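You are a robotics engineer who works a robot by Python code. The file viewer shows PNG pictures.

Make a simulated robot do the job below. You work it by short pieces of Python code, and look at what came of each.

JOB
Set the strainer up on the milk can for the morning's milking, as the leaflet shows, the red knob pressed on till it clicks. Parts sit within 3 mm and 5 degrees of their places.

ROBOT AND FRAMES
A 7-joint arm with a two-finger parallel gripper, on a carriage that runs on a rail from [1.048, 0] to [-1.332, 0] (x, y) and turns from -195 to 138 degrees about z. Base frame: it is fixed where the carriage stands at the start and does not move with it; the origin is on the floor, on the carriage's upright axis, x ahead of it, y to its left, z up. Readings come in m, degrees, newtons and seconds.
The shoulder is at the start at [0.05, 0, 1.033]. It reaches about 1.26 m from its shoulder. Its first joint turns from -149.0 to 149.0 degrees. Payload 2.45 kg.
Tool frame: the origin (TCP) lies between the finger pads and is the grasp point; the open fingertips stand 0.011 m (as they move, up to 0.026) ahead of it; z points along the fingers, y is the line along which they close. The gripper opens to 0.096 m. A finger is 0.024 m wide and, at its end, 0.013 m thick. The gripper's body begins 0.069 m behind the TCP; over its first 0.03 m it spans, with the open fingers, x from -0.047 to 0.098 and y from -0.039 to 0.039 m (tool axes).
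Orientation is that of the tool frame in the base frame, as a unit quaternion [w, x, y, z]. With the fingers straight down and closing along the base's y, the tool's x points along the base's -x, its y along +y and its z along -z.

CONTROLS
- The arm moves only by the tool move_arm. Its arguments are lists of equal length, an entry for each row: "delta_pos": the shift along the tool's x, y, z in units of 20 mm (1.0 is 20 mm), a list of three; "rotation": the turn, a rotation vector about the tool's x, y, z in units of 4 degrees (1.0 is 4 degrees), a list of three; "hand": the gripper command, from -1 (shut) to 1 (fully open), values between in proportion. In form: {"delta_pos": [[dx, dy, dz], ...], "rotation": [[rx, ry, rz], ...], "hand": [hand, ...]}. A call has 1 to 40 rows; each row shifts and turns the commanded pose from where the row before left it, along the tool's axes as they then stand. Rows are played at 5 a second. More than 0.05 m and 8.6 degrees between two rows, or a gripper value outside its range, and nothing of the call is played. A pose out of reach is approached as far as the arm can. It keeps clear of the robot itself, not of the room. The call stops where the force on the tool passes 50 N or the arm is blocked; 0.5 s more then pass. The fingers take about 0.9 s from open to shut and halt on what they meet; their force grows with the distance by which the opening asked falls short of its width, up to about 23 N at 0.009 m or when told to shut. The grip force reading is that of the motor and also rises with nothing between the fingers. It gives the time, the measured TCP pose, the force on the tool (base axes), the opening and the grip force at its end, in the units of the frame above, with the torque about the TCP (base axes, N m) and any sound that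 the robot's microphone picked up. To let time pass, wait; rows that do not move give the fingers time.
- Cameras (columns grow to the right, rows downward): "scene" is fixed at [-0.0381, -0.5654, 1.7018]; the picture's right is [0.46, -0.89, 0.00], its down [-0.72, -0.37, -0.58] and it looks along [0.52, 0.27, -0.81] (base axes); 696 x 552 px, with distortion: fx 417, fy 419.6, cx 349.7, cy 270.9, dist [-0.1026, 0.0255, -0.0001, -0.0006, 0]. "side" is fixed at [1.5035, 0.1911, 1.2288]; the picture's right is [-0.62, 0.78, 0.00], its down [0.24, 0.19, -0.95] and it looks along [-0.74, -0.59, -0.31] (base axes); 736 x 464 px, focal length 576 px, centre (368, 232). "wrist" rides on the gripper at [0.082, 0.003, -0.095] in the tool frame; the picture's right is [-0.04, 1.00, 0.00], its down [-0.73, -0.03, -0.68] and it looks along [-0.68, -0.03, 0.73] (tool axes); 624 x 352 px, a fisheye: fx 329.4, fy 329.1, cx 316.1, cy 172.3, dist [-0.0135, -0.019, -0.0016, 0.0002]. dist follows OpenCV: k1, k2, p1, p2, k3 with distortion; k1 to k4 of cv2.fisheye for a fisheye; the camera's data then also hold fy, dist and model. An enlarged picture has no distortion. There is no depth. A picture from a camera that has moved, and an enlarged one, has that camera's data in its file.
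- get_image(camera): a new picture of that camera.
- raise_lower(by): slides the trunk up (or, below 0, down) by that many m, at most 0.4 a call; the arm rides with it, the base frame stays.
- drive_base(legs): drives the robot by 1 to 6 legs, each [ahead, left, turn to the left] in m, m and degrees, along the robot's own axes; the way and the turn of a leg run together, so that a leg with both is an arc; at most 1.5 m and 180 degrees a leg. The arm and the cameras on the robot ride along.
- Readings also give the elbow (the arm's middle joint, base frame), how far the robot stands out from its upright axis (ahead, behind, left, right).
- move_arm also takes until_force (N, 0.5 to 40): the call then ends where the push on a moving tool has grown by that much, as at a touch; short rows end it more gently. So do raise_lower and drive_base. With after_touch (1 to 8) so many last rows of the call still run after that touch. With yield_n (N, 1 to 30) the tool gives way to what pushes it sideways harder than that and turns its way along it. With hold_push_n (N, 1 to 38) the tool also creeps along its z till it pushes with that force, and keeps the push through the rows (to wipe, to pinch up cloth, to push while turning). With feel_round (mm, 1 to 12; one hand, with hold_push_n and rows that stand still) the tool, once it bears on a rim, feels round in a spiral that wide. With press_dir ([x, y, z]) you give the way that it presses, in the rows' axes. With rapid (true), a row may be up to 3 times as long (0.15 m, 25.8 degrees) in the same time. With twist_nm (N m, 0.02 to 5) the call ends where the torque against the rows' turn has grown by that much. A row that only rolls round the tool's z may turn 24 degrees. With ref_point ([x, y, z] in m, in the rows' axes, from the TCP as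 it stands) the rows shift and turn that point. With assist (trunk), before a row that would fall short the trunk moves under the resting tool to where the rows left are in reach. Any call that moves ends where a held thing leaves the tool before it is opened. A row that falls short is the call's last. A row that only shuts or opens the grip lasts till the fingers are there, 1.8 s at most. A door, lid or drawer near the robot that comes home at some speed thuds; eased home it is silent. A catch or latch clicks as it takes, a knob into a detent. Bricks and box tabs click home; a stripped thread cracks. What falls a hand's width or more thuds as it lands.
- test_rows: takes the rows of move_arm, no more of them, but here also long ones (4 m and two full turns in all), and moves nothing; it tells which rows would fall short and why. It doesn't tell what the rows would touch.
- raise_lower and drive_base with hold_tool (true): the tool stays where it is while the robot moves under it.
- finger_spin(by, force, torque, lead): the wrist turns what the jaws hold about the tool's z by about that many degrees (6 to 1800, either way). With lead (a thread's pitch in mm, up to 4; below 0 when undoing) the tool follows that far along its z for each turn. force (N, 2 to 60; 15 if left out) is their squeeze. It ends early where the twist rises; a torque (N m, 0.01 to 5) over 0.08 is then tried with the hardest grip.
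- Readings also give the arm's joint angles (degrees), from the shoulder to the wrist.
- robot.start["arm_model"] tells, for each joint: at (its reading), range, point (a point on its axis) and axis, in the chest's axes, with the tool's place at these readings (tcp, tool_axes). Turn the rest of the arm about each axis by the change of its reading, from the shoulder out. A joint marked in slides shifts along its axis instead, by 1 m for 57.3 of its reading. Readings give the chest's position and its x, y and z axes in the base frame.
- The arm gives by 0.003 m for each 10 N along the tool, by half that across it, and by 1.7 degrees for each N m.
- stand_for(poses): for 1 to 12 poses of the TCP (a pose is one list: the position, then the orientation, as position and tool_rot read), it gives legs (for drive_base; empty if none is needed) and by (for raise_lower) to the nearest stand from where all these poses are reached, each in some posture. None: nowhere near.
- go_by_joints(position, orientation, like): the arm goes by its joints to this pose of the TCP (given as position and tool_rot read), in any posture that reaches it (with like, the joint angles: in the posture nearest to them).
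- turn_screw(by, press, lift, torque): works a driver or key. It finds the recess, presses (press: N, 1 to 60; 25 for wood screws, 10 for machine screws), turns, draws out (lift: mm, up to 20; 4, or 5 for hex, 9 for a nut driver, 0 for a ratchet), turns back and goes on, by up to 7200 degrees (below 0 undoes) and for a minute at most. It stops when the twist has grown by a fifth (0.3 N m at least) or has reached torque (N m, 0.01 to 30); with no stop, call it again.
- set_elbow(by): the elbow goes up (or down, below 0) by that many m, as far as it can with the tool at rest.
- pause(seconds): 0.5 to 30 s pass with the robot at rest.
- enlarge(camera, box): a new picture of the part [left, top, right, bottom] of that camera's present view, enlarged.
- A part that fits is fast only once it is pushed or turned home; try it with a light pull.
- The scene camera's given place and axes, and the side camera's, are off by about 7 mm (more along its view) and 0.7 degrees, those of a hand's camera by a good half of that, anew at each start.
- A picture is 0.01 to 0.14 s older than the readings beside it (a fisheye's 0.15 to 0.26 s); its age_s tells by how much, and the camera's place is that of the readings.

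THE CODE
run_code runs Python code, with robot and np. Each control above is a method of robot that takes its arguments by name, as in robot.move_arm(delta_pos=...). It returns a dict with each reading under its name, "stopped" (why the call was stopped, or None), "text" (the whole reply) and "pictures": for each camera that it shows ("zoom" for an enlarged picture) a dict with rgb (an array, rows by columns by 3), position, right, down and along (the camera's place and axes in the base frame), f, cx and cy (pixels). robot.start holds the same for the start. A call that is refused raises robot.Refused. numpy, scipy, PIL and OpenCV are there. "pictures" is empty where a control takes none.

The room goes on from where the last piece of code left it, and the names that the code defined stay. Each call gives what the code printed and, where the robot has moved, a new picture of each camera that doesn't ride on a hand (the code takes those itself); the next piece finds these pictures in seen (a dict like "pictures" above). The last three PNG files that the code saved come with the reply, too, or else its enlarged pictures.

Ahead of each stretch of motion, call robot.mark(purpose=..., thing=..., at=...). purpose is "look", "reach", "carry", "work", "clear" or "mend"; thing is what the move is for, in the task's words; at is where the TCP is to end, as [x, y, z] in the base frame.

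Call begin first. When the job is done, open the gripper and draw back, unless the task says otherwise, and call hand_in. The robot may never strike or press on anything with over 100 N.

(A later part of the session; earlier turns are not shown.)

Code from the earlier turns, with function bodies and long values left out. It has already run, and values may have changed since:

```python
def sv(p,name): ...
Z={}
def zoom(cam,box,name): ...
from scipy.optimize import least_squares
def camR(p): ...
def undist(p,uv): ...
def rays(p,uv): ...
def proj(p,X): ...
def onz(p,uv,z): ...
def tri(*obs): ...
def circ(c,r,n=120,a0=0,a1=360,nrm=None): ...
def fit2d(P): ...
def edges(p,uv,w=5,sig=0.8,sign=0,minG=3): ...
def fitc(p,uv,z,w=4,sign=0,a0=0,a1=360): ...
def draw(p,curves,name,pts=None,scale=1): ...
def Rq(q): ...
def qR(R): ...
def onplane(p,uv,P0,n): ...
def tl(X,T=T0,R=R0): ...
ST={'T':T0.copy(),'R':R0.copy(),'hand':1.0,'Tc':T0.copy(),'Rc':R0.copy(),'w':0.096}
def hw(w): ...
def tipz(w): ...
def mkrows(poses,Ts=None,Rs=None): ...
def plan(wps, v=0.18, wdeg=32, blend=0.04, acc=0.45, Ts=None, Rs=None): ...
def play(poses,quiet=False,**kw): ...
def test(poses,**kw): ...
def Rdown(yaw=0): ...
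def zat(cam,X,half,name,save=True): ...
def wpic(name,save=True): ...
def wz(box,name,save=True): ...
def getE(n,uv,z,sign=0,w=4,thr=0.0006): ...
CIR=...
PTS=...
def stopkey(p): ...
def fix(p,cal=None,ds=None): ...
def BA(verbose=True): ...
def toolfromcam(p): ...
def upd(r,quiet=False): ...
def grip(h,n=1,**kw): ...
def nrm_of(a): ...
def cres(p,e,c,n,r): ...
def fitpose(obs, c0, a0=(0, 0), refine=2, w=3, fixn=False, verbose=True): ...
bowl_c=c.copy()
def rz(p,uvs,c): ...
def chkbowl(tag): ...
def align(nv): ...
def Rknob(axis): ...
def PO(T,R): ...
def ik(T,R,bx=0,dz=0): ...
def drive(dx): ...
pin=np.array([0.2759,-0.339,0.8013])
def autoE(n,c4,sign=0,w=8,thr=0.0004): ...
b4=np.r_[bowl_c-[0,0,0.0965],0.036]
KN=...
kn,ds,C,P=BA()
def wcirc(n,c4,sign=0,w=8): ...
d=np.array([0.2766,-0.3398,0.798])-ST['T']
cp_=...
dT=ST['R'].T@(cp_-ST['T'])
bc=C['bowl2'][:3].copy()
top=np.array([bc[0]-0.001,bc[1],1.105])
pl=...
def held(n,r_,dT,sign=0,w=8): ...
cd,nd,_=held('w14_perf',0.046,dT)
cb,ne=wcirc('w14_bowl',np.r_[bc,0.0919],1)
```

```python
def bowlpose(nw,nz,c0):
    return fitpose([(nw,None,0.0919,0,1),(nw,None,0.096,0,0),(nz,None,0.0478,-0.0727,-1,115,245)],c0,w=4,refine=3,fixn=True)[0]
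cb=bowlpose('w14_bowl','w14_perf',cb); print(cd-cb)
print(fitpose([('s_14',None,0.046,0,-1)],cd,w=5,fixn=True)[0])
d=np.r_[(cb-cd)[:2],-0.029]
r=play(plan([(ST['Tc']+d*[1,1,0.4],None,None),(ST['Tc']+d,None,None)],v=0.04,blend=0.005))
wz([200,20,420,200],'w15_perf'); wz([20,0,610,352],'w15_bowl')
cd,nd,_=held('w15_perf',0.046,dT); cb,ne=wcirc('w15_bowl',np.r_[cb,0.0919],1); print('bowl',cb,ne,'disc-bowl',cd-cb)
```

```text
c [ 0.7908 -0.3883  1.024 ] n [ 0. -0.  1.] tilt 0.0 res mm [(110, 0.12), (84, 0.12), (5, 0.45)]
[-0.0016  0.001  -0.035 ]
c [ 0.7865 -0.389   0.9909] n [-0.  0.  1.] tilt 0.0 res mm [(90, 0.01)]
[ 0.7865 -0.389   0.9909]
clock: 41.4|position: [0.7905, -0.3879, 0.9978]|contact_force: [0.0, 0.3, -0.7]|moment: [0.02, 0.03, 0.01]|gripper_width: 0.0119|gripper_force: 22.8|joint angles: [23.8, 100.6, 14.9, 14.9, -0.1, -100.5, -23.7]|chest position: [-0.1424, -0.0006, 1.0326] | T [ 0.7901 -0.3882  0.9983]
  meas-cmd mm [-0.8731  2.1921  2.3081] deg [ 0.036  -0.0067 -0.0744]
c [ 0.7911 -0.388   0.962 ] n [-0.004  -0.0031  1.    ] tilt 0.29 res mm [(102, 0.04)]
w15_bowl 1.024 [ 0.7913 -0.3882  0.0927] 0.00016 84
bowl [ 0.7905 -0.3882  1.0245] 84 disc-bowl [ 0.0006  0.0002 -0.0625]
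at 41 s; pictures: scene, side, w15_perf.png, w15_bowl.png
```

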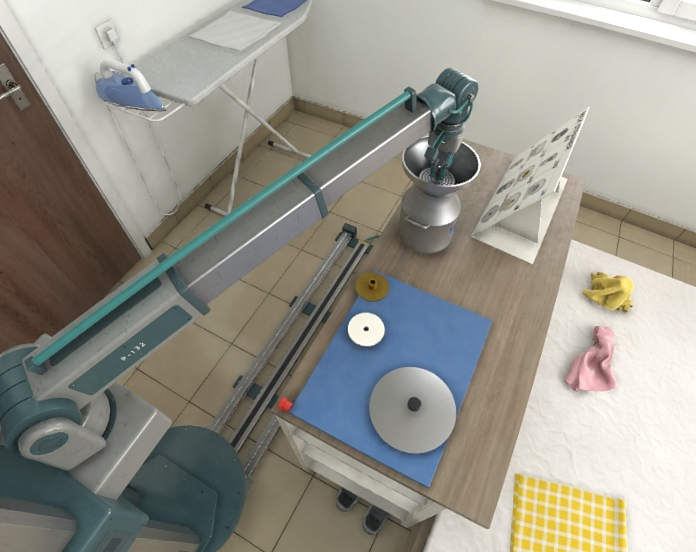

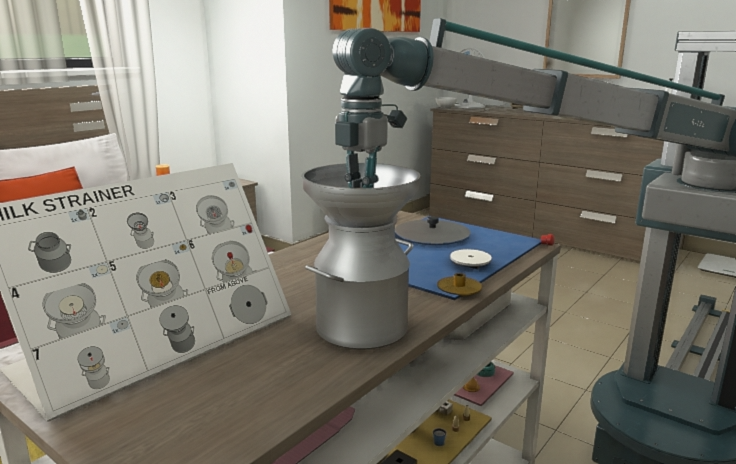

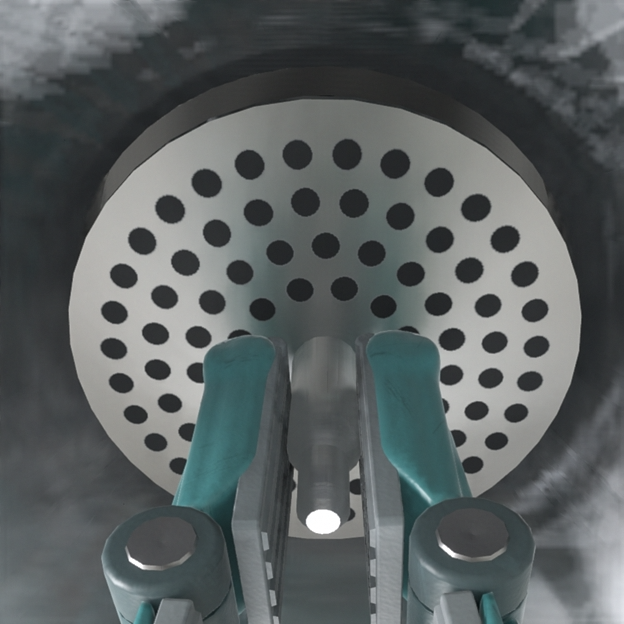

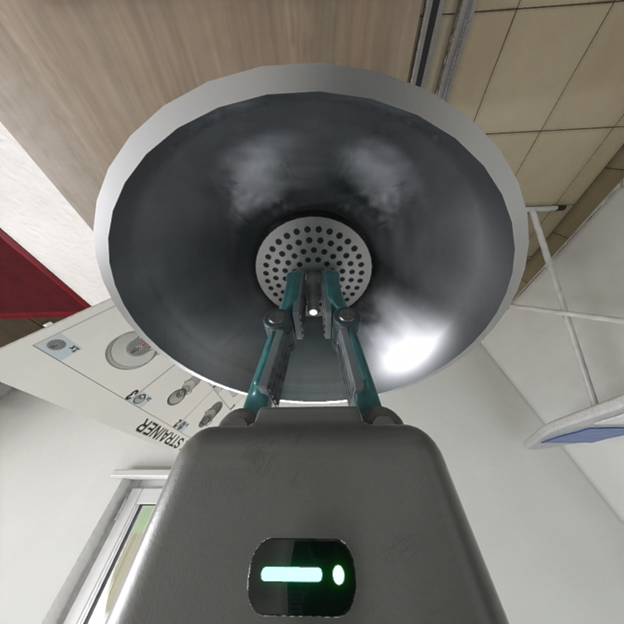

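```python
r=play(plan([(ST['Tc']+[-0.0004,-0.0001,-0.035],None,None)],v=0.02),until_force=2.5)
wz([200,20,420,200],'w16_perf'); wz([20,0,610,352],'w16_bowl')
cd,nd,_=held('w16_perf',0.046,dT); cb,ne=wcirc('w16_bowl',np.r_[cb,0.0919],1); print('bowl',cb,ne,'disc-bowl',cd-cb)
zat('side',bc+[0,0,0.0],0.075,'d_16')
```

```text
clock: 43.8|position: [0.7905, -0.3888, 0.9676]|contact_force: [0.3, -0.4, 0.4]|moment: [0.01, -0.04, -0.01]|gripper_width: 0.0119|gripper_force: 23.3|joint angles: [23.7, 99.0, 14.8, 14.8, 0.0, -98.8, -23.7]|chest position: [-0.1425, -0.0006, 1.0325]|stopped in row 9: the force on the tool changed by as much as was asked; the commanded pose now lies on the row's line, as far along as the tool got | T [ 0.7907 -0.3883  0.9687]
STOPPED stopped in row 9: the force on the tool changed by as much as was asked; the commanded pose now lies on the row's line, as far along as the tool got
  meas-cmd mm [0. 0. 0.] deg [0. 0. 0.]
c [ 0.7918 -0.3881  0.9323] n [-0.0037 -0.0028  1.    ] tilt 0.26 res mm [(76, 0.04)]
w16_bowl 1.0245 [ 0.7925 -0.3884  0.094 ] 0.00031 41
bowl [ 0.7905 -0.3884  1.0252] 41 disc-bowl [ 0.0013  0.0004 -0.093 ]
at 44 s; pictures: scene, side, w16_perf.png, w16_bowl.png, d_16.png
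```

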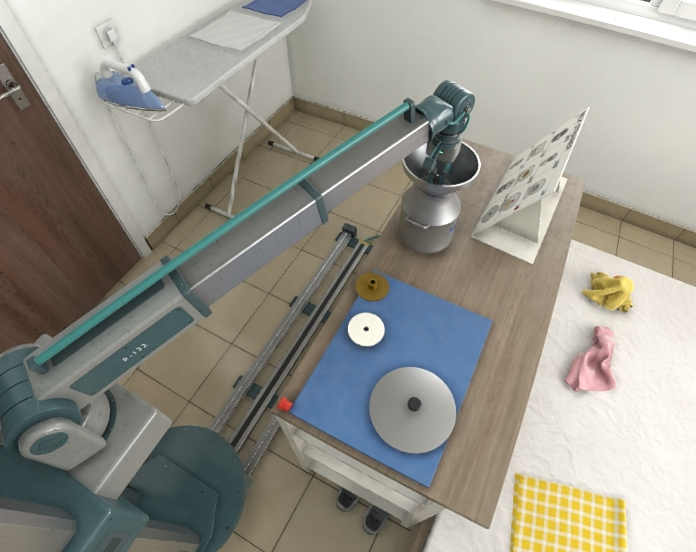

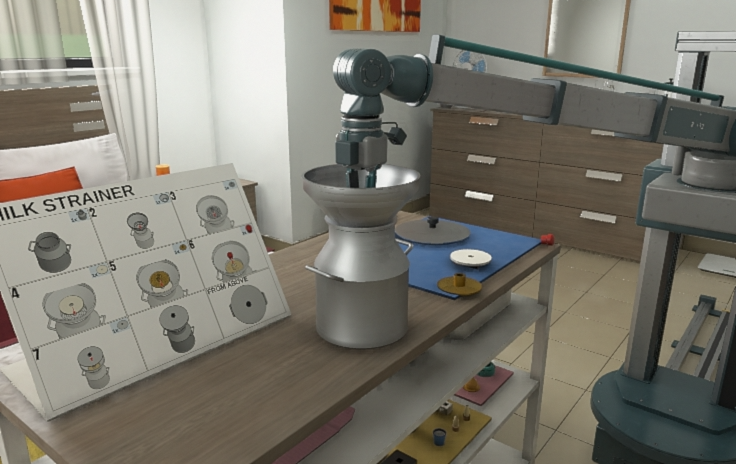

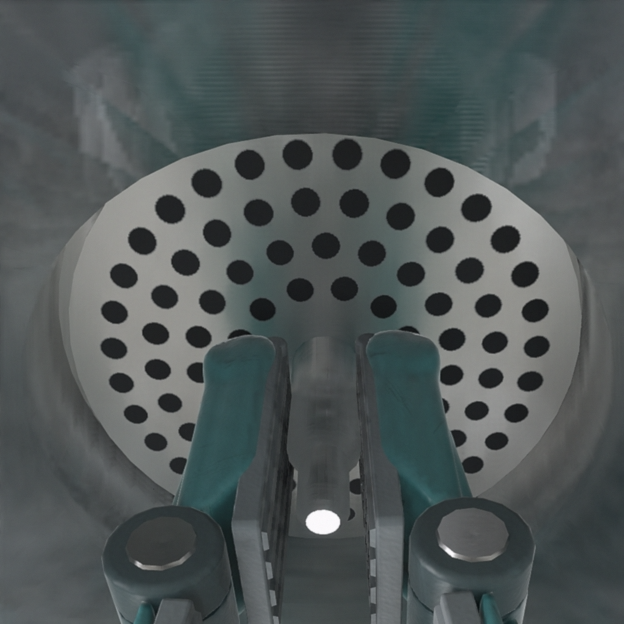

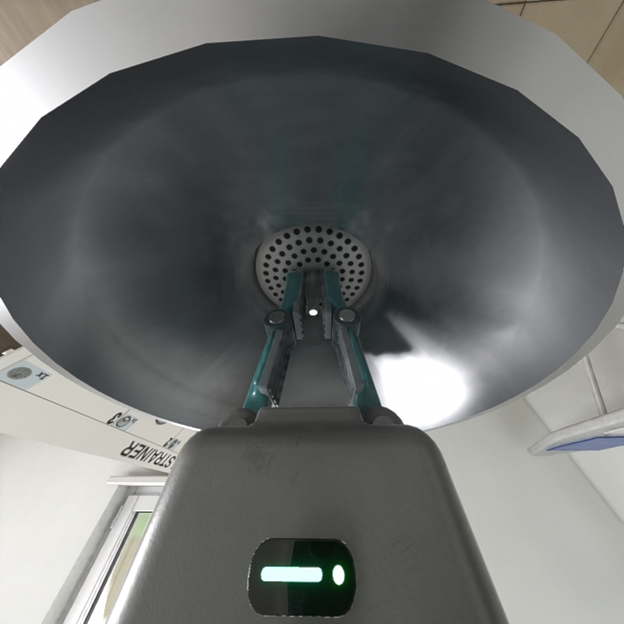

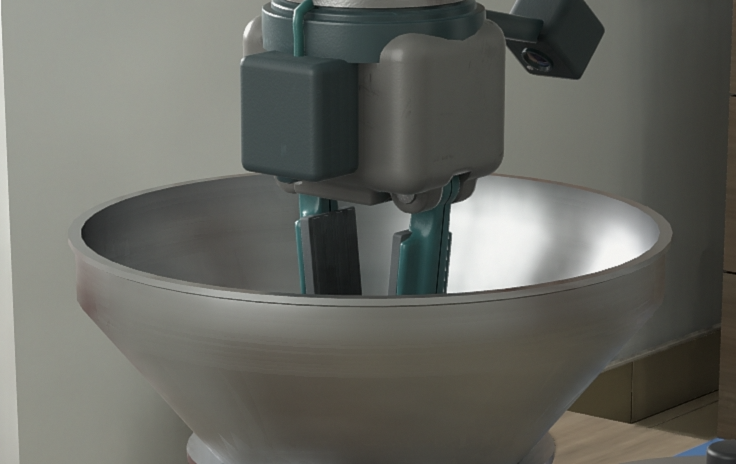

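```python
p=fix(Z['w16_perf'])
e=edges(p,proj(p,circ(cb+[0,0,-0.0727],0.0478,a0=135,a1=225,n=60)),8,sign=0)
X=onz(p,e,cb[2]-0.0727); print(len(e),fit2d(X))
s=least_squares(lambda x:np.hypot(*(X[:,:2]-x).T)-0.0478,cb[:2],loss='cauchy',f_scale=0.0002); print('neck',s.x,'disc-neck',cd[:2]-s.x)
pt=onz(p,[(323,521)],cd[2]+0.041); print('pin top',pt)
o=p['position']; dd=rays(p,[(323,521)])[0]; s=least_squares(lambda t:o+dd*t[0]-(cd+nd*t[1]),[0.1,0.04]); print('pin h',s.x,s.fun)
draw(p,[circ(cb+[0,0,-0.0727],0.0478),circ(cb+[0,0,-0.096],0.0478),circ(cd,0.046,nrm=nd)],'a.png',scale=1.5)
```

```text
51 (array([ 0.7911, -0.389 ,  0.0477]), 2.3619151892570467e-05)
neck [ 0.7912 -0.389 ] disc-neck [0.0006 0.001 ]
pin top [[ 0.7916 -0.3882  0.9733]]
pin h [0.1213 0.0409] [-0. -0. -0.]
at 44 s; pictures: a.png
```

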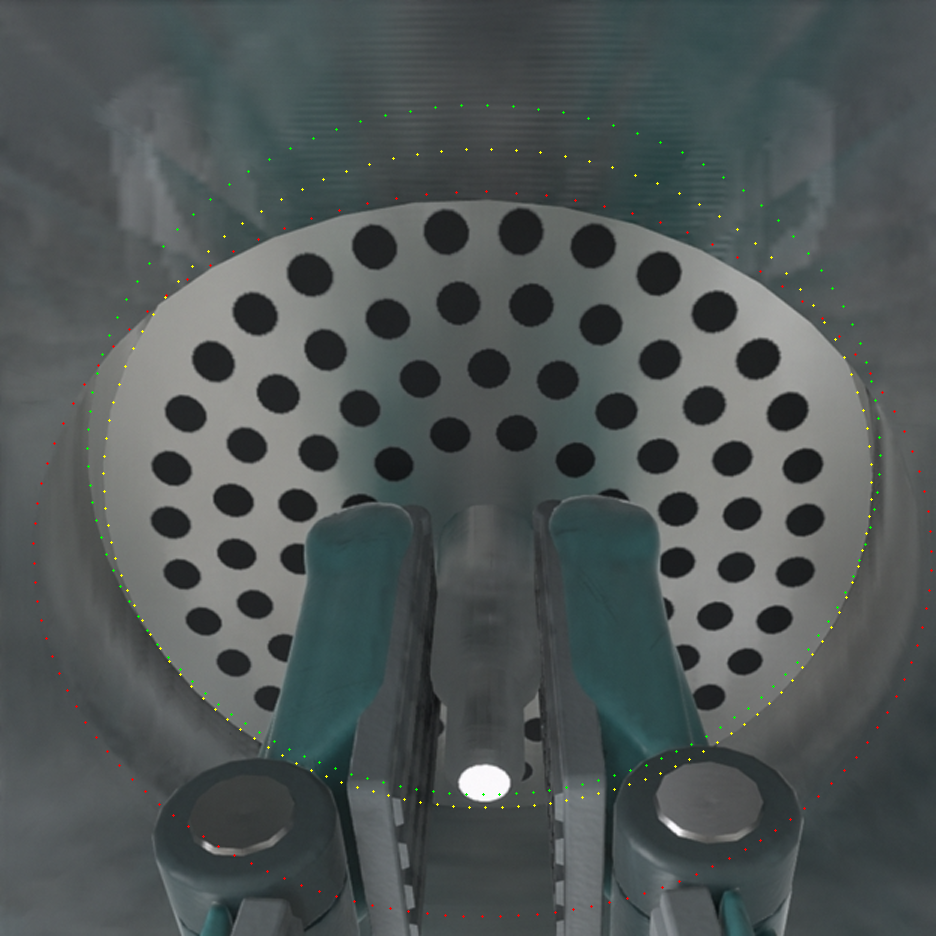

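```python
robot.mark(purpose='clear',thing='perforated disc',at=[0.79,-0.388,1.07])
r=grip(hw(0.04))
wz([200,20,420,200],'w17_perf',False)
cd,nd,_=fitpose([('w17_perf',None,0.046,0,0,-110,110)],cd,w=6,refine=3); print('pin',onz(fix(Z['w17_perf']),[(323,521)],cd[2]+0.041))
fc=C['filter'][:3].copy()
r=play(plan([(ST['Tc']+[0,0,0.055],None,hw(0.06))],v=0.12))
wz([200,0,420,170],'w18_perf'); wz([20,0,610,352],'w18_bowl',False); zat('scene',bc+[0,0,-0.03],0.06,'s_18',False)
robot.mark(purpose='reach',thing='white filter disc',at=[fc[0],fc[1],0.780])
pl=plan([([0.79,-0.388,1.085],Rdown(),hw(0.07)),([0.62,-0.383,1.085],None,hw(0.085)),([fc[0],fc[1],0.88],None,1),([fc[0],fc[1],0.805],None,None)],v=0.2); test(pl)
r=play(pl)
wz([130,0,500,260],'w19_f'); zat('side',fc+[0,0,0.01],0.05,'d_19')
cf,ne=wcirc('w19_f',np.r_[fc,0.045],-1); print(cf,ne,cf-ST['T'])
```

```text
clock: 44.6|position: [0.7917, -0.3895, 0.9682]|contact_force: [-0.7, 0.9, 0.1]|mean force: [0.18, 0.03, 0.17]|moment: [0.0, 0.03, -0.03]|gripper_width: 0.04|gripper_force: 0.0|joint angles: [23.8, 99.0, 14.8, 14.8, 0.0, -98.8, -23.7]|chest position: [-0.1424, -0.0006, 1.0326] | T [ 0.7916 -0.3883  0.9688]
  meas-cmd mm [ 0.8824 -0.0132  0.1035] deg [-0.1832  0.0729  0.0622]
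c [ 0.7923 -0.3874  0.9324] n [-0.0023  0.0011  1.    ] tilt 0.14 res mm [(81, 0.05)]
pin [[ 0.7924 -0.3882  0.9734]]
clock: 46.0|position: [0.7918, -0.3884, 1.0224]|contact_force: [-0.3, -0.2, 0.0]|moment: [0.01, -0.03, 0.01]|gripper_width: 0.06|gripper_force: 0.1|joint angles: [23.7, 102.0, 15.1, 15.1, 0.0, -101.9, -23.7]|chest position: [-0.1424, -0.0006, 1.0326] | T [ 0.7916 -0.3887  1.0226]
  meas-cmd mm [ 0.8653 -0.3708 -1.1026] deg [-0.1357  0.1448  0.1066]
18 rows: every row is in reach
clock: 50.1|position: [0.4128, -0.3807, 0.8066]|contact_force: [-0.1, 1.0, 0.8]|moment: [-0.03, 0.0, -0.01]|gripper_width: 0.0954|gripper_force: 0.0|joint angles: [37.0, 89.1, 5.0, 5.0, -0.3, -89.1, -37.0]|chest position: [-0.1424, -0.0006, 1.0326] | T [ 0.4121 -0.3813  0.8058]
  meas-cmd mm [ 0.045  -1.9824  0.8084] deg [-0.1903  0.3488 -0.034 ]
w19_f 0.7745 [ 0.4105 -0.3789  0.0442] 1e-05 116
[ 0.4121 -0.379   0.7722] 116 [-0.      0.0023 -0.0336]
at 50 s; pictures: scene, side, w18_perf.png, w19_f.png, d_19.png
```

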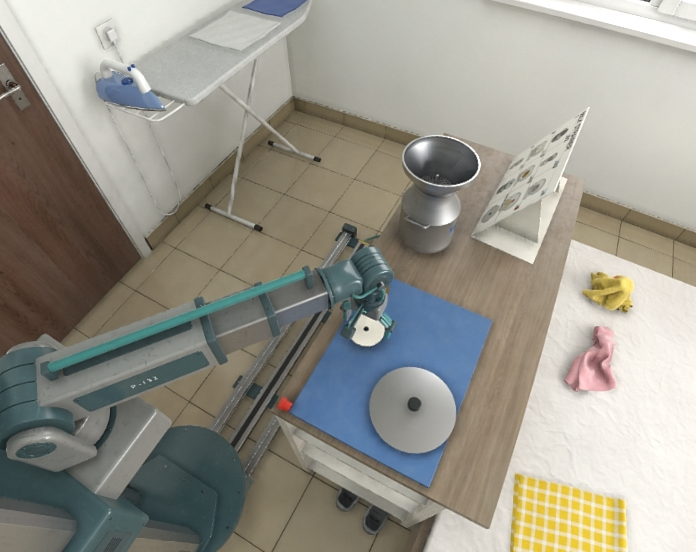

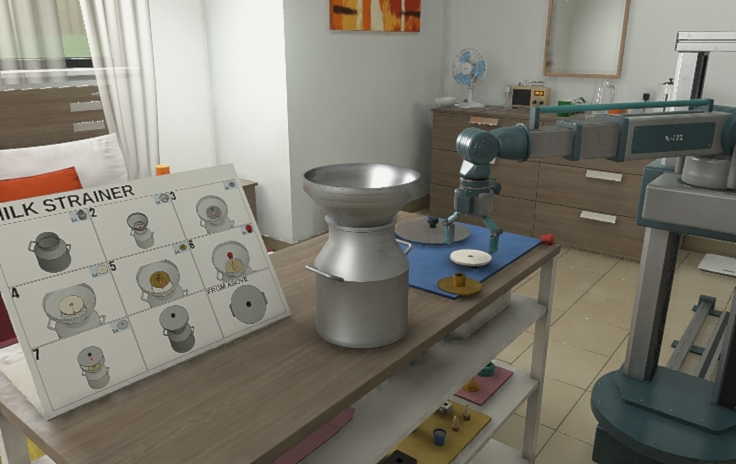

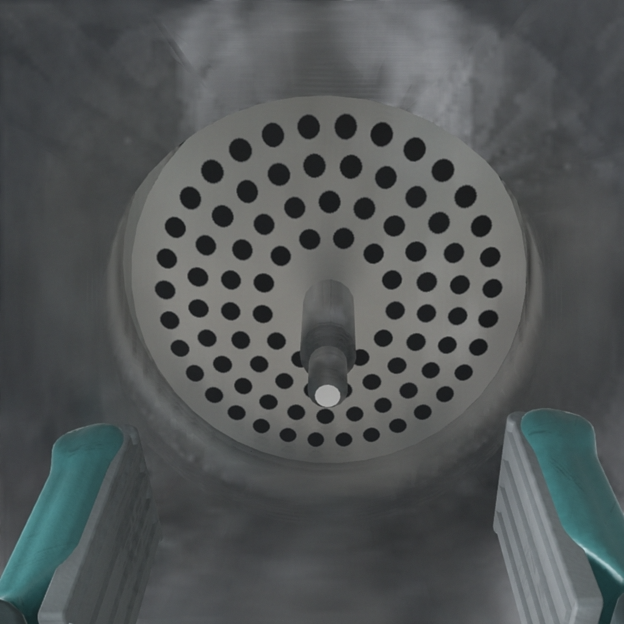

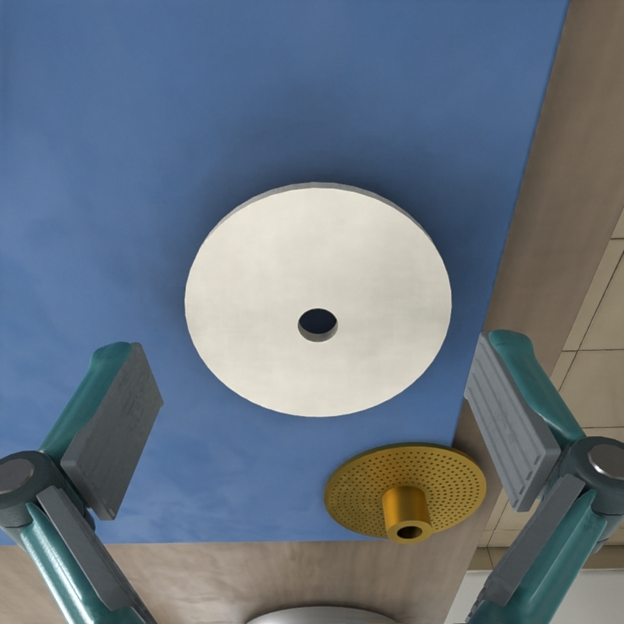

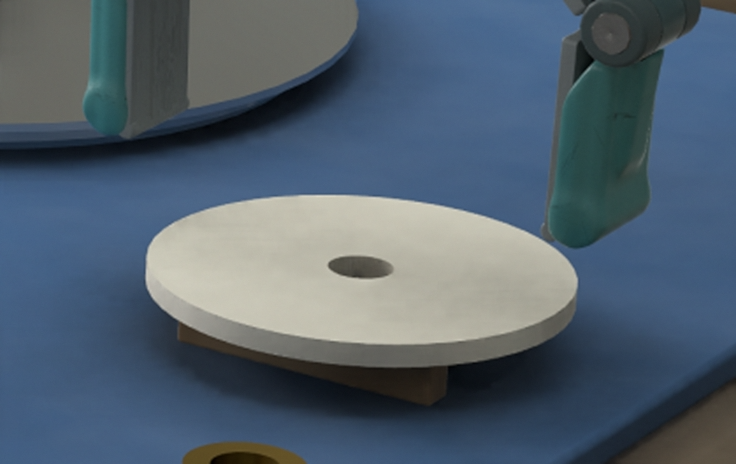

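```python
p=fix(Z['d_19']); print('tips',onplane(p,[(127,140),(547,241)],ST['T']+[0.011,0,0],np.array([1.,0,0])))
print('filter side',fitpose([('d_19',None,0.045,0,0)],fc,w=6,fixn=True)[0], 'thick',onplane(p,[(370,345),(370,368)],onz(p,[(370,345)],fc[2])[0],np.array([0.88,0.47,0]))[:,2])
d=cf+[0,0,0.0055]-ST['T']
r=play(plan([(ST['Tc']+d*[1,1,0.35],None,None),(ST['Tc']+d,None,None)],v=0.025,blend=0.004),until_force=2.5)
wz([130,0,500,260],'w20_f'); zat('side',fc+[0,0,0.01],0.05,'d_20')
cf,ne=wcirc('w20_f',np.r_[cf,0.045],-1); print(cf,ne,cf-ST['T'])
```

```text
tips [[ 0.4231 -0.4309  0.7947]
 [ 0.4231 -0.3316  0.7945]]
c [ 0.4132 -0.3787  0.775 ] n [-0. -0.  1.] tilt 0.0 res mm [(118, 0.01)]
filter side [ 0.4132 -0.3787  0.775 ] thick [0.7745 0.7695]
clock: 51.8|position: [0.412, -0.3787, 0.778]|contact_force: [-0.1, -0.3, 0.5]|moment: [-0.01, 0.0, -0.01]|gripper_width: 0.0954|gripper_force: 0.0|joint angles: [36.7, 86.5, 5.0, 5.0, -0.4, -86.5, -36.7]|chest position: [-0.1424, -0.0006, 1.0326] | T [ 0.4122 -0.3791  0.7773]
  meas-cmd mm [ 0.1545 -2.1424  0.4094] deg [-0.248   0.3517 -0.0703]
w20_f 0.7722 [ 0.414  -0.38    0.0459] 6e-05 117
[ 0.4124 -0.3799  0.774 ] 117 [ 0.0001 -0.0008 -0.0033]
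at 52 s; pictures: scene, side, w20_f.png, d_20.png
```

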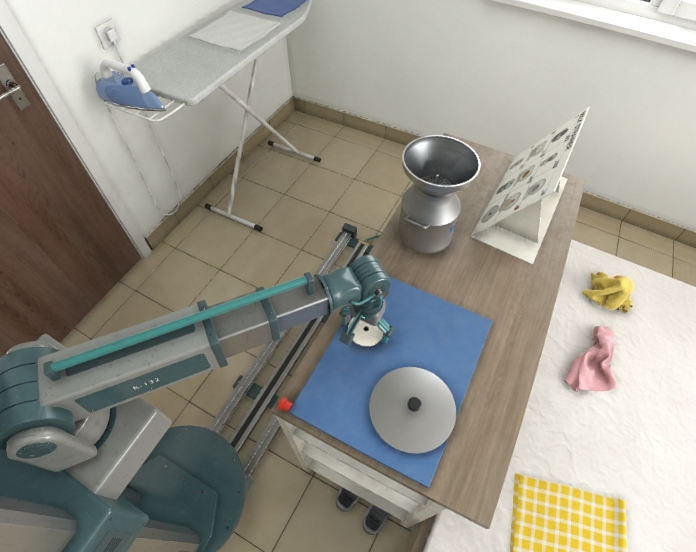

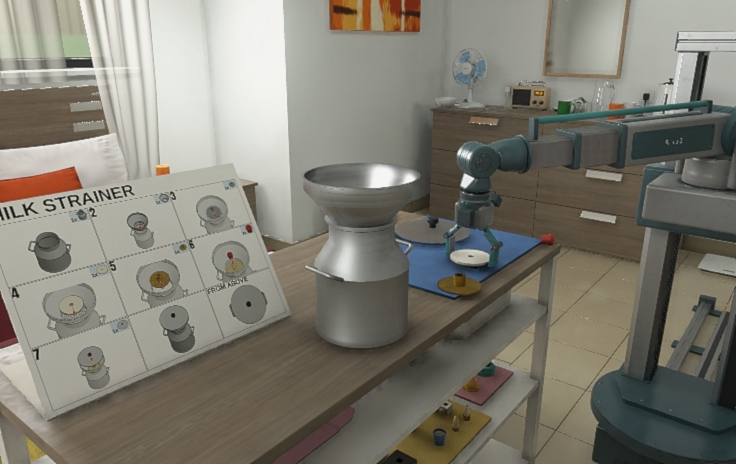

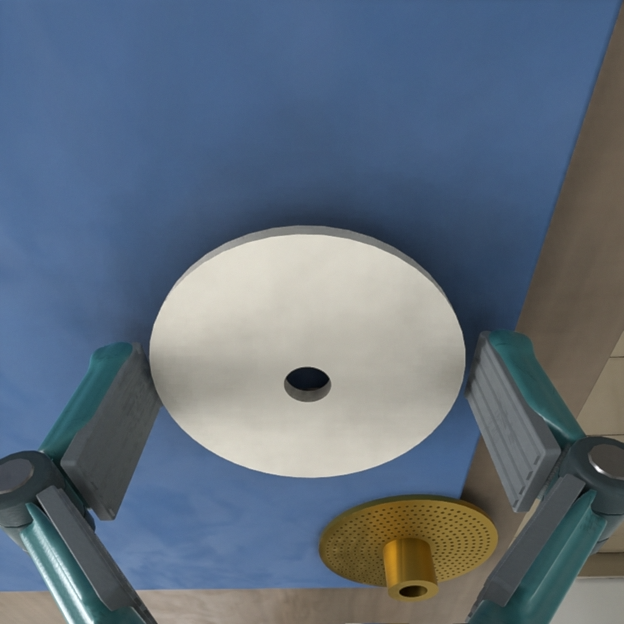

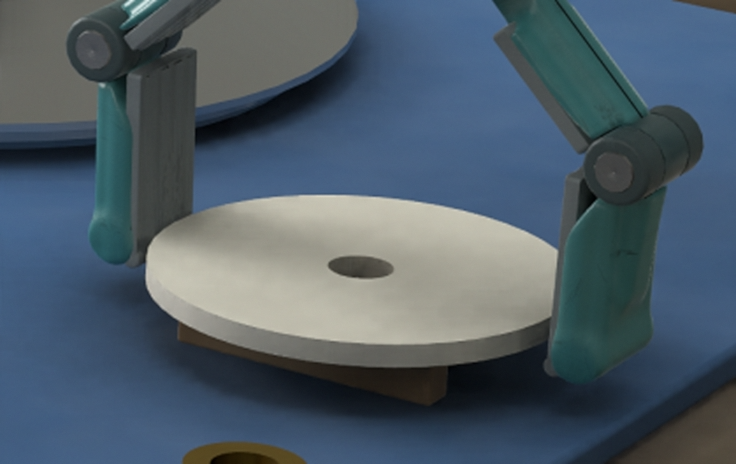

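```python
t=ST['Tc']+[0,-0.0006,0.003]
r=play([(t,ST['Rc'],1),(t,ST['Rc'],hw(0.083))])
wz([130,0,500,260],'w21_f'); zat('side',fc+[0,0,0.01],0.05,'d_21')
cf,ne=wcirc('w21_f',np.r_[cf,0.045],-1); print(cf,ne,cf-ST['T'])
```

```text
clock: 52.4|position: [0.4127, -0.3793, 0.7815]|contact_force: [1.2, 0.2, 0.5]|moment: [-0.01, 0.0, 0.01]|gripper_width: 0.0897|gripper_force: 13.5|joint angles: [36.7, 86.7, 4.9, 4.9, -0.4, -86.8, -36.7]|chest position: [-0.1424, -0.0006, 1.0326] | T [ 0.4131 -0.3789  0.7808]
  meas-cmd mm [ 1.0528 -1.3519  0.888 ] deg [-0.1349  0.2928 -0.0685]
w21_f 0.774 [ 0.4154 -0.3787  0.0463] 0.00027 71
[ 0.413  -0.3787  0.7765] 71 [-0.0001  0.0002 -0.0043]
at 52 s; pictures: scene, side, w21_f.png, d_21.png
```

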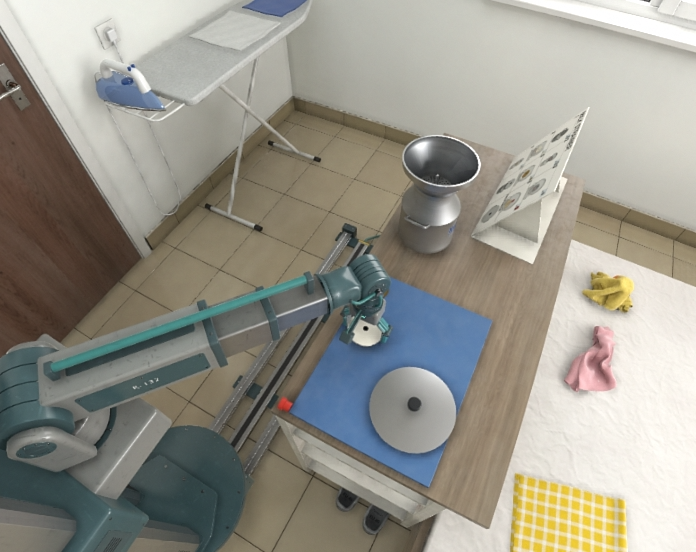

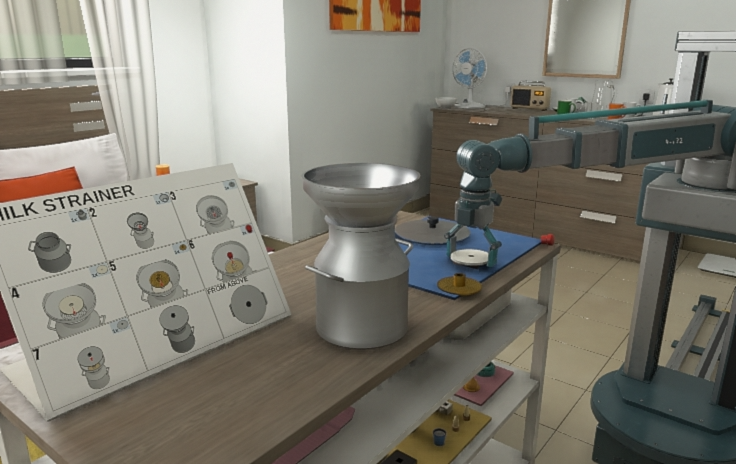

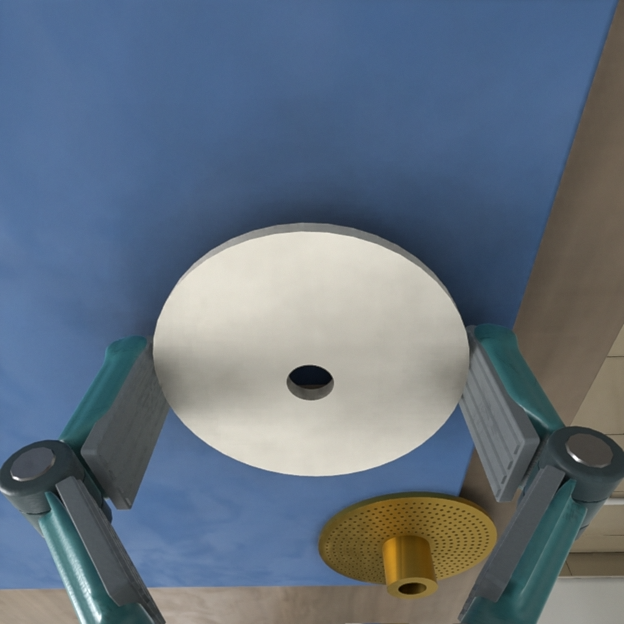

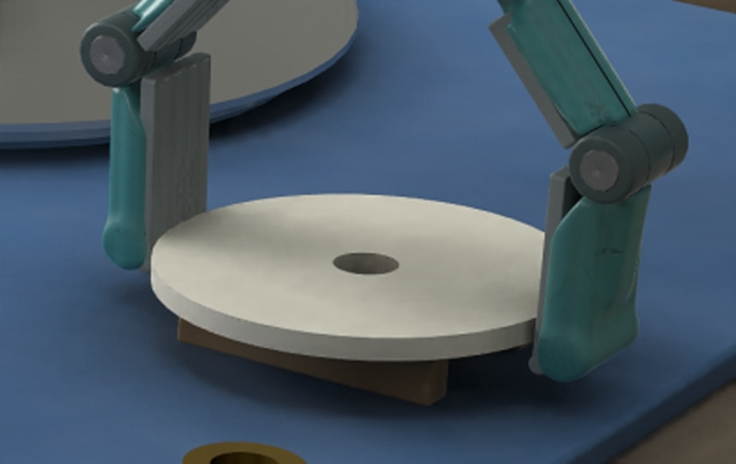

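```python
cd18,n18,_=fitpose([('w18_perf',None,0.046,0,0,-120,120)],cd,w=6,refine=3,fixn=True); pin18=onz(fix(Z['w18_perf']),[(327.5,395.5)],cd18[2]+0.041)[0]
cb18,_=wcirc('w18_bowl',np.r_[bc,0.0919],1); print('pin',pin18,'bowl',cb18,'pin-bowl',pin18-cb18)
cf,nf,_=fitpose([('w21_f',None,0.045,0,-1)],cf,w=5,refine=3); fT=ST['R'].T@(cf-ST['T']); fN=ST['R'].T@nf; print(fT,fN)
print(fitpose([('d_21',None,0.045,0,0)],cf,w=6,refine=3))
Rf=align(nf)@ST['R']; Rfc=Rf@ST['R'].T@ST['Rc']
Tf=pin18-Rf@fT
robot.mark(purpose='carry',thing='white filter disc',at=(Tf+[0,0,0.002]).tolist())
pl=plan([(ST['Tc']+[0,0,0.07],None,None),([0.60,-0.384,1.085],Rfc,None),([Tf[0],Tf[1],1.085],None,None),(Tf+[0,0,0.03],None,None)],v=0.18,acc=0.35,blend=0.04); test(pl)
r=play(pl)
wz([130,0,500,260],'w22_f'); wz([20,0,610,352],'w22_bowl'); zat('scene',bc+[0,0,-0.01],0.10,'s_22')
cf,nf,_=held('w22_f',0.045,fT,-1); cb,ne=wcirc('w22_bowl',np.r_[cb18,0.0919],1); print('bowl',cb,ne,'filter-pin',cf-(cb+pin18-cb18))
```

```text
c [ 0.7917 -0.388   0.9327] n [-0.  0.  1.] tilt 0.0 res mm [(120, 0.05)]
w18_bowl 1.0254 [ 0.7905 -0.3889  0.0921] 0.00011 96
pin [ 0.7916 -0.3881  0.9737] bowl [ 0.7904 -0.3889  1.0256] pin-bowl [ 0.0012  0.0009 -0.0519]
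c [ 0.4128 -0.379   0.7772] n [-0.0042 -0.0272  0.9996] tilt 1.58 res mm [(116, 0.01)]
[ 0.0003 -0.      0.0036] [ 0.0093 -0.0296 -0.9995]
c [ 0.413  -0.3777  0.776 ] n [-0.0002 -0.0237  0.9997] tilt 1.36 res mm [(95, 0.05)]
(array([ 0.413 , -0.3777,  0.776 ]), array([-0.0002, -0.0237,  0.9997]), array([ 0.0237, -0.0002]))
21 rows: every row is in reach
clock: 57.1|position: [0.7921, -0.3901, 1.0075]|contact_force: [0.4, 0.2, 0.1]|moment: [-0.04, 0.03, -0.02]|gripper_width: 0.0897|gripper_force: 14.0|joint angles: [23.4, 101.2, 15.0, 15.0, -1.4, -100.8, -23.7]|chest position: [-0.1424, -0.0006, 1.0326] | T [ 0.7921 -0.3891  1.0065]
  meas-cmd mm [ 0.1683 -1.207  -0.8103] deg [ 0.1557  0.0673 -0.0753]
c [ 0.7918 -0.3892  1.0028] n [-0.0041 -0.0053  1.    ] tilt 0.39 res mm [(118, 0.0)]
w22_bowl 1.0256 [ 0.7876 -0.3889  0.0891] 6e-05 86
bowl [ 0.7901 -0.3892  1.0234] 86 filter-pin [ 0.0004 -0.0009  0.0313]
at 57 s; pictures: scene, side, w22_f.png, w22_bowl.png, s_22.png
```

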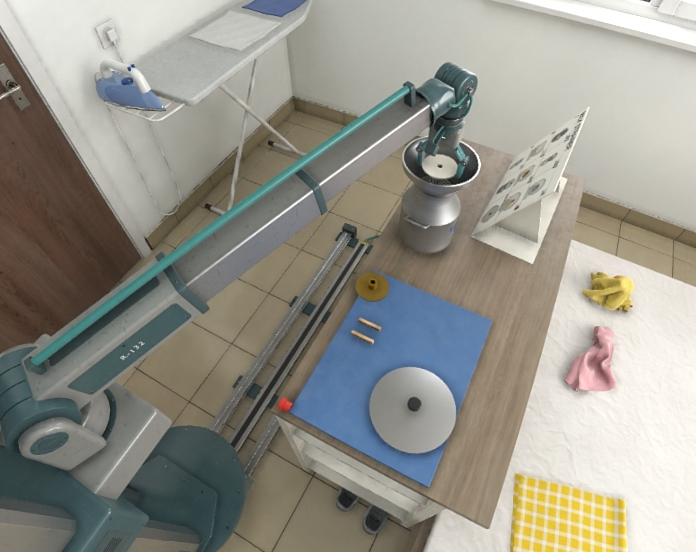

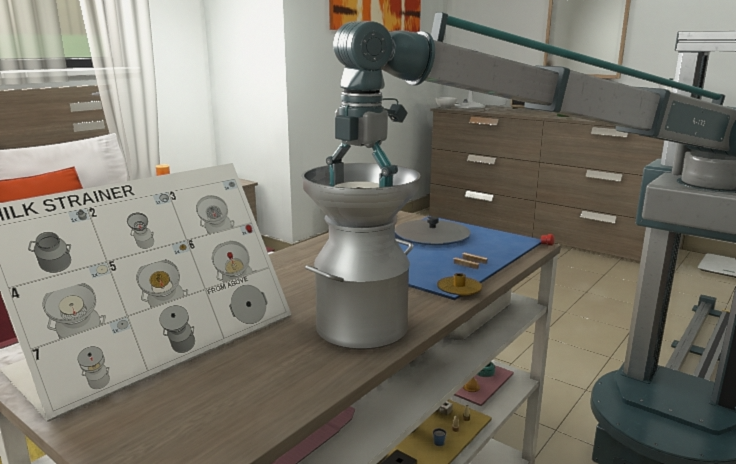

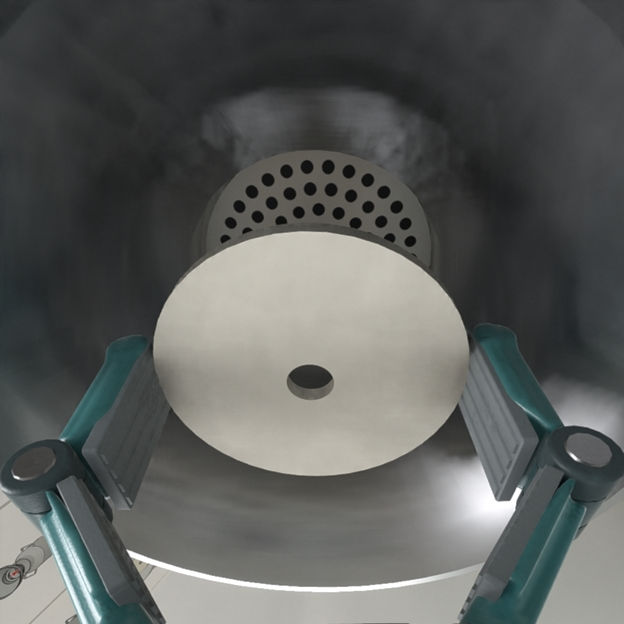

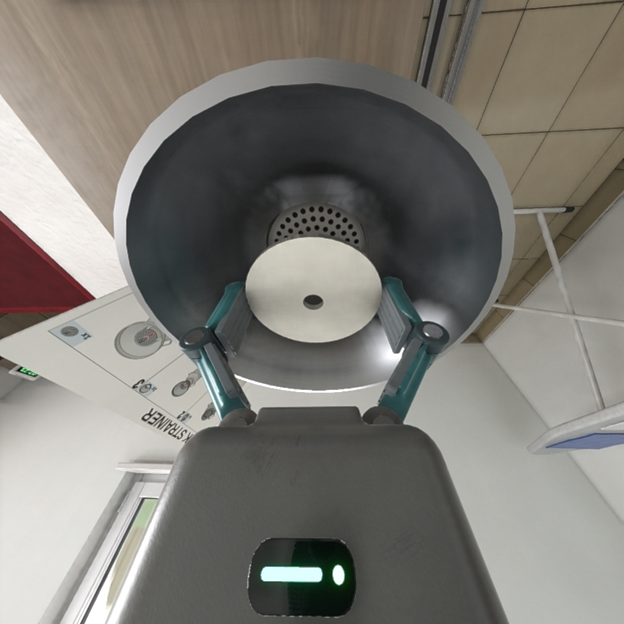

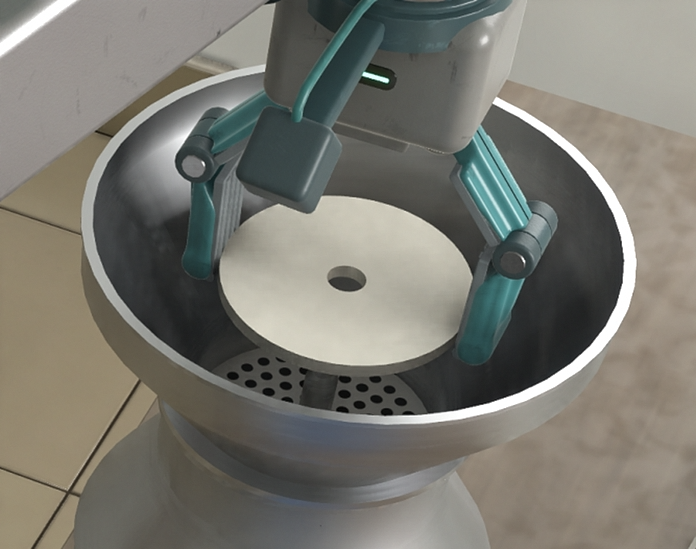

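```python
d=np.array([-0.0005,0.0008,-0.0315])
r=play(plan([(ST['Tc']+d*[1,1,0.3],None,None),(ST['Tc']+d,None,None)],v=0.016,blend=0.004),until_force=2)
wz([130,0,500,260],'w23_f'); wz([20,0,610,352],'w23_bowl',False); zat('scene',bc+[0,0,-0.045],0.06,'s_23'); wz([275,115,355,185],'w23_h')
cf,nf,_=held('w23_f',0.045,fT,-1); cb,ne=wcirc('w23_bowl',np.r_[cb,0.0919],1); print('bowl',cb,ne,'filter-pin',cf-(cb+pin18-cb18))
```

```text
clock: 60.0|position: [0.7915, -0.3874, 0.9776]|contact_force: [0.1, -1.8, 0.3]|moment: [0.0, 0.0, -0.03]|gripper_width: 0.0897|gripper_force: 13.8|joint angles: [23.4, 99.6, 14.8, 14.8, -1.5, -99.2, -23.6]|chest position: [-0.1425, -0.0007, 1.0325]|stopped in row 11: the force on the tool changed by as much as was asked; the commanded pose now lies on the row's line, as far along as the tool got | T [ 0.791  -0.3885  0.9799]
STOPPED stopped in row 11: the force on the tool changed by as much as was asked; the commanded pose now lies on the row's line, as far along as the tool got
  meas-cmd mm [0. 0. 0.] deg [0. 0. 0.]
c [ 0.7908 -0.3886  0.9761] n [-0.0058 -0.0045  1.    ] tilt 0.42 res mm [(118, 0.0)]
w23_bowl 1.0234 [ 0.7966 -0.3904  0.0989] 6e-05 74
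bowl [ 0.7902 -0.3898  1.0267] 74 filter-pin [-0.0006  0.0003  0.0013]
at 60 s; pictures: scene, side, w23_f.png, s_23.png, w23_h.png
```

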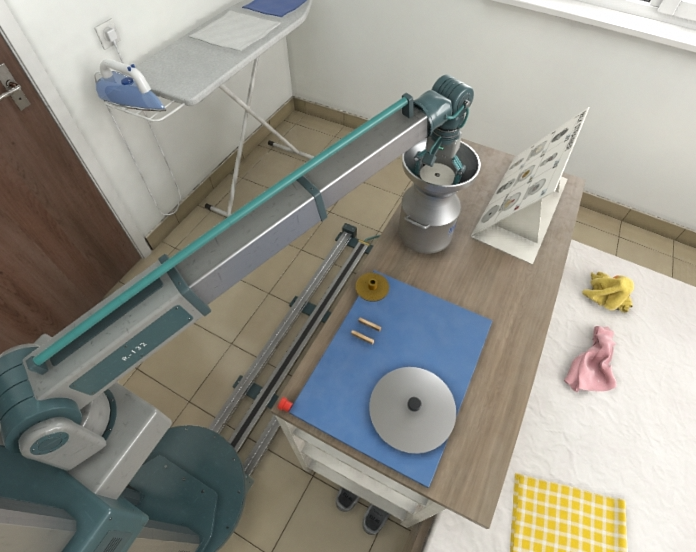

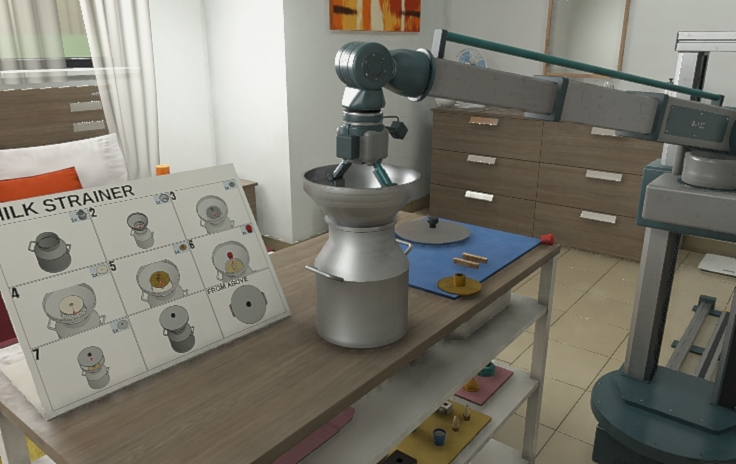

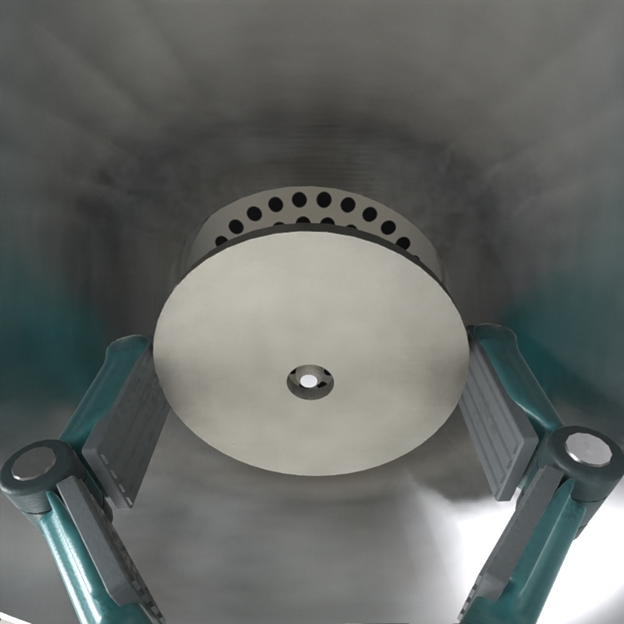

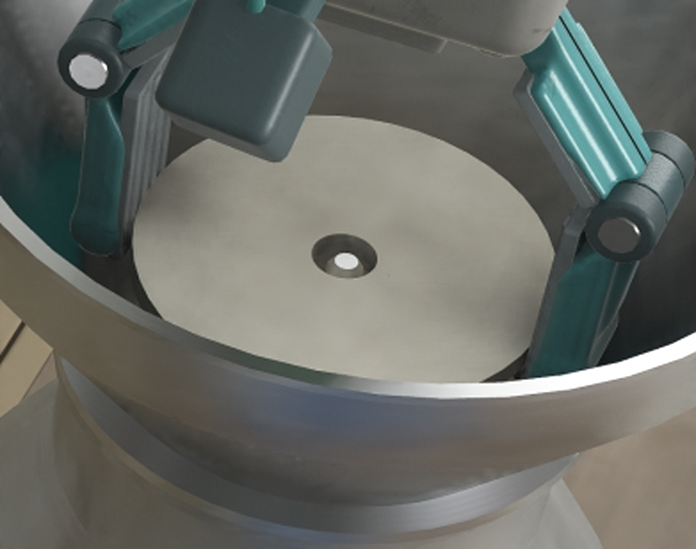

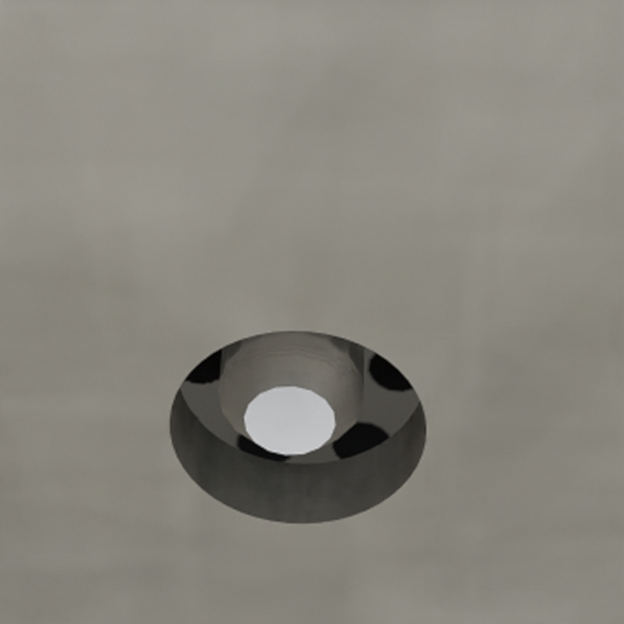

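```python
robot.mark(purpose='clear',thing='white filter disc',at=[0.79,-0.389,1.03])
r=play([(ST['Tc']+[0,-0.0008,0.0008],ST['Rc'],1),(ST['Tc']+[0,-0.0008,0.0012],ST['Rc'],1)])
wz([130,0,500,260],'w24_f')
r=play(plan([(ST['Tc']+[0,0,0.045],Rdown(),None)],v=0.1))
wz([200,0,420,170],'w25_f'); wz([20,0,610,352],'w25_bowl',False); zat('scene',bc+[0,0,-0.03],0.11,'s_25')
```

```text
clock: 60.6|position: [0.7917, -0.3874, 0.9796]|contact_force: [0.5, 0.1, -0.6]|moment: [0.06, 0.0, -0.02]|gripper_width: 0.0962|gripper_force: 0.0|joint angles: [23.4, 99.6, 14.8, 14.8, -1.5, -99.3, -23.6]|chest position: [-0.1424, -0.0006, 1.0326] | T [ 0.7917 -0.3872  0.9796]
  meas-cmd mm [ 0.6582  2.1473 -1.5157] deg [0.054  0.1474 0.0402]
clock: 61.8|position: [0.7911, -0.3883, 1.0247]|contact_force: [0.0, 0.2, -0.1]|moment: [0.01, 0.0, -0.02]|gripper_width: 0.0962|gripper_force: 0.0|joint angles: [23.7, 102.2, 15.1, 15.1, -0.1, -102.1, -24.1]|chest position: [-0.1424, -0.0006, 1.0326] | T [ 0.7904 -0.3872  1.025 ]
  meas-cmd mm [-0.5982  2.1862 -1.0481] deg [-0.0986  0.0465  0.3532]
at 62 s; pictures: scene, side, w24_f.png, w25_f.png, s_25.png
```

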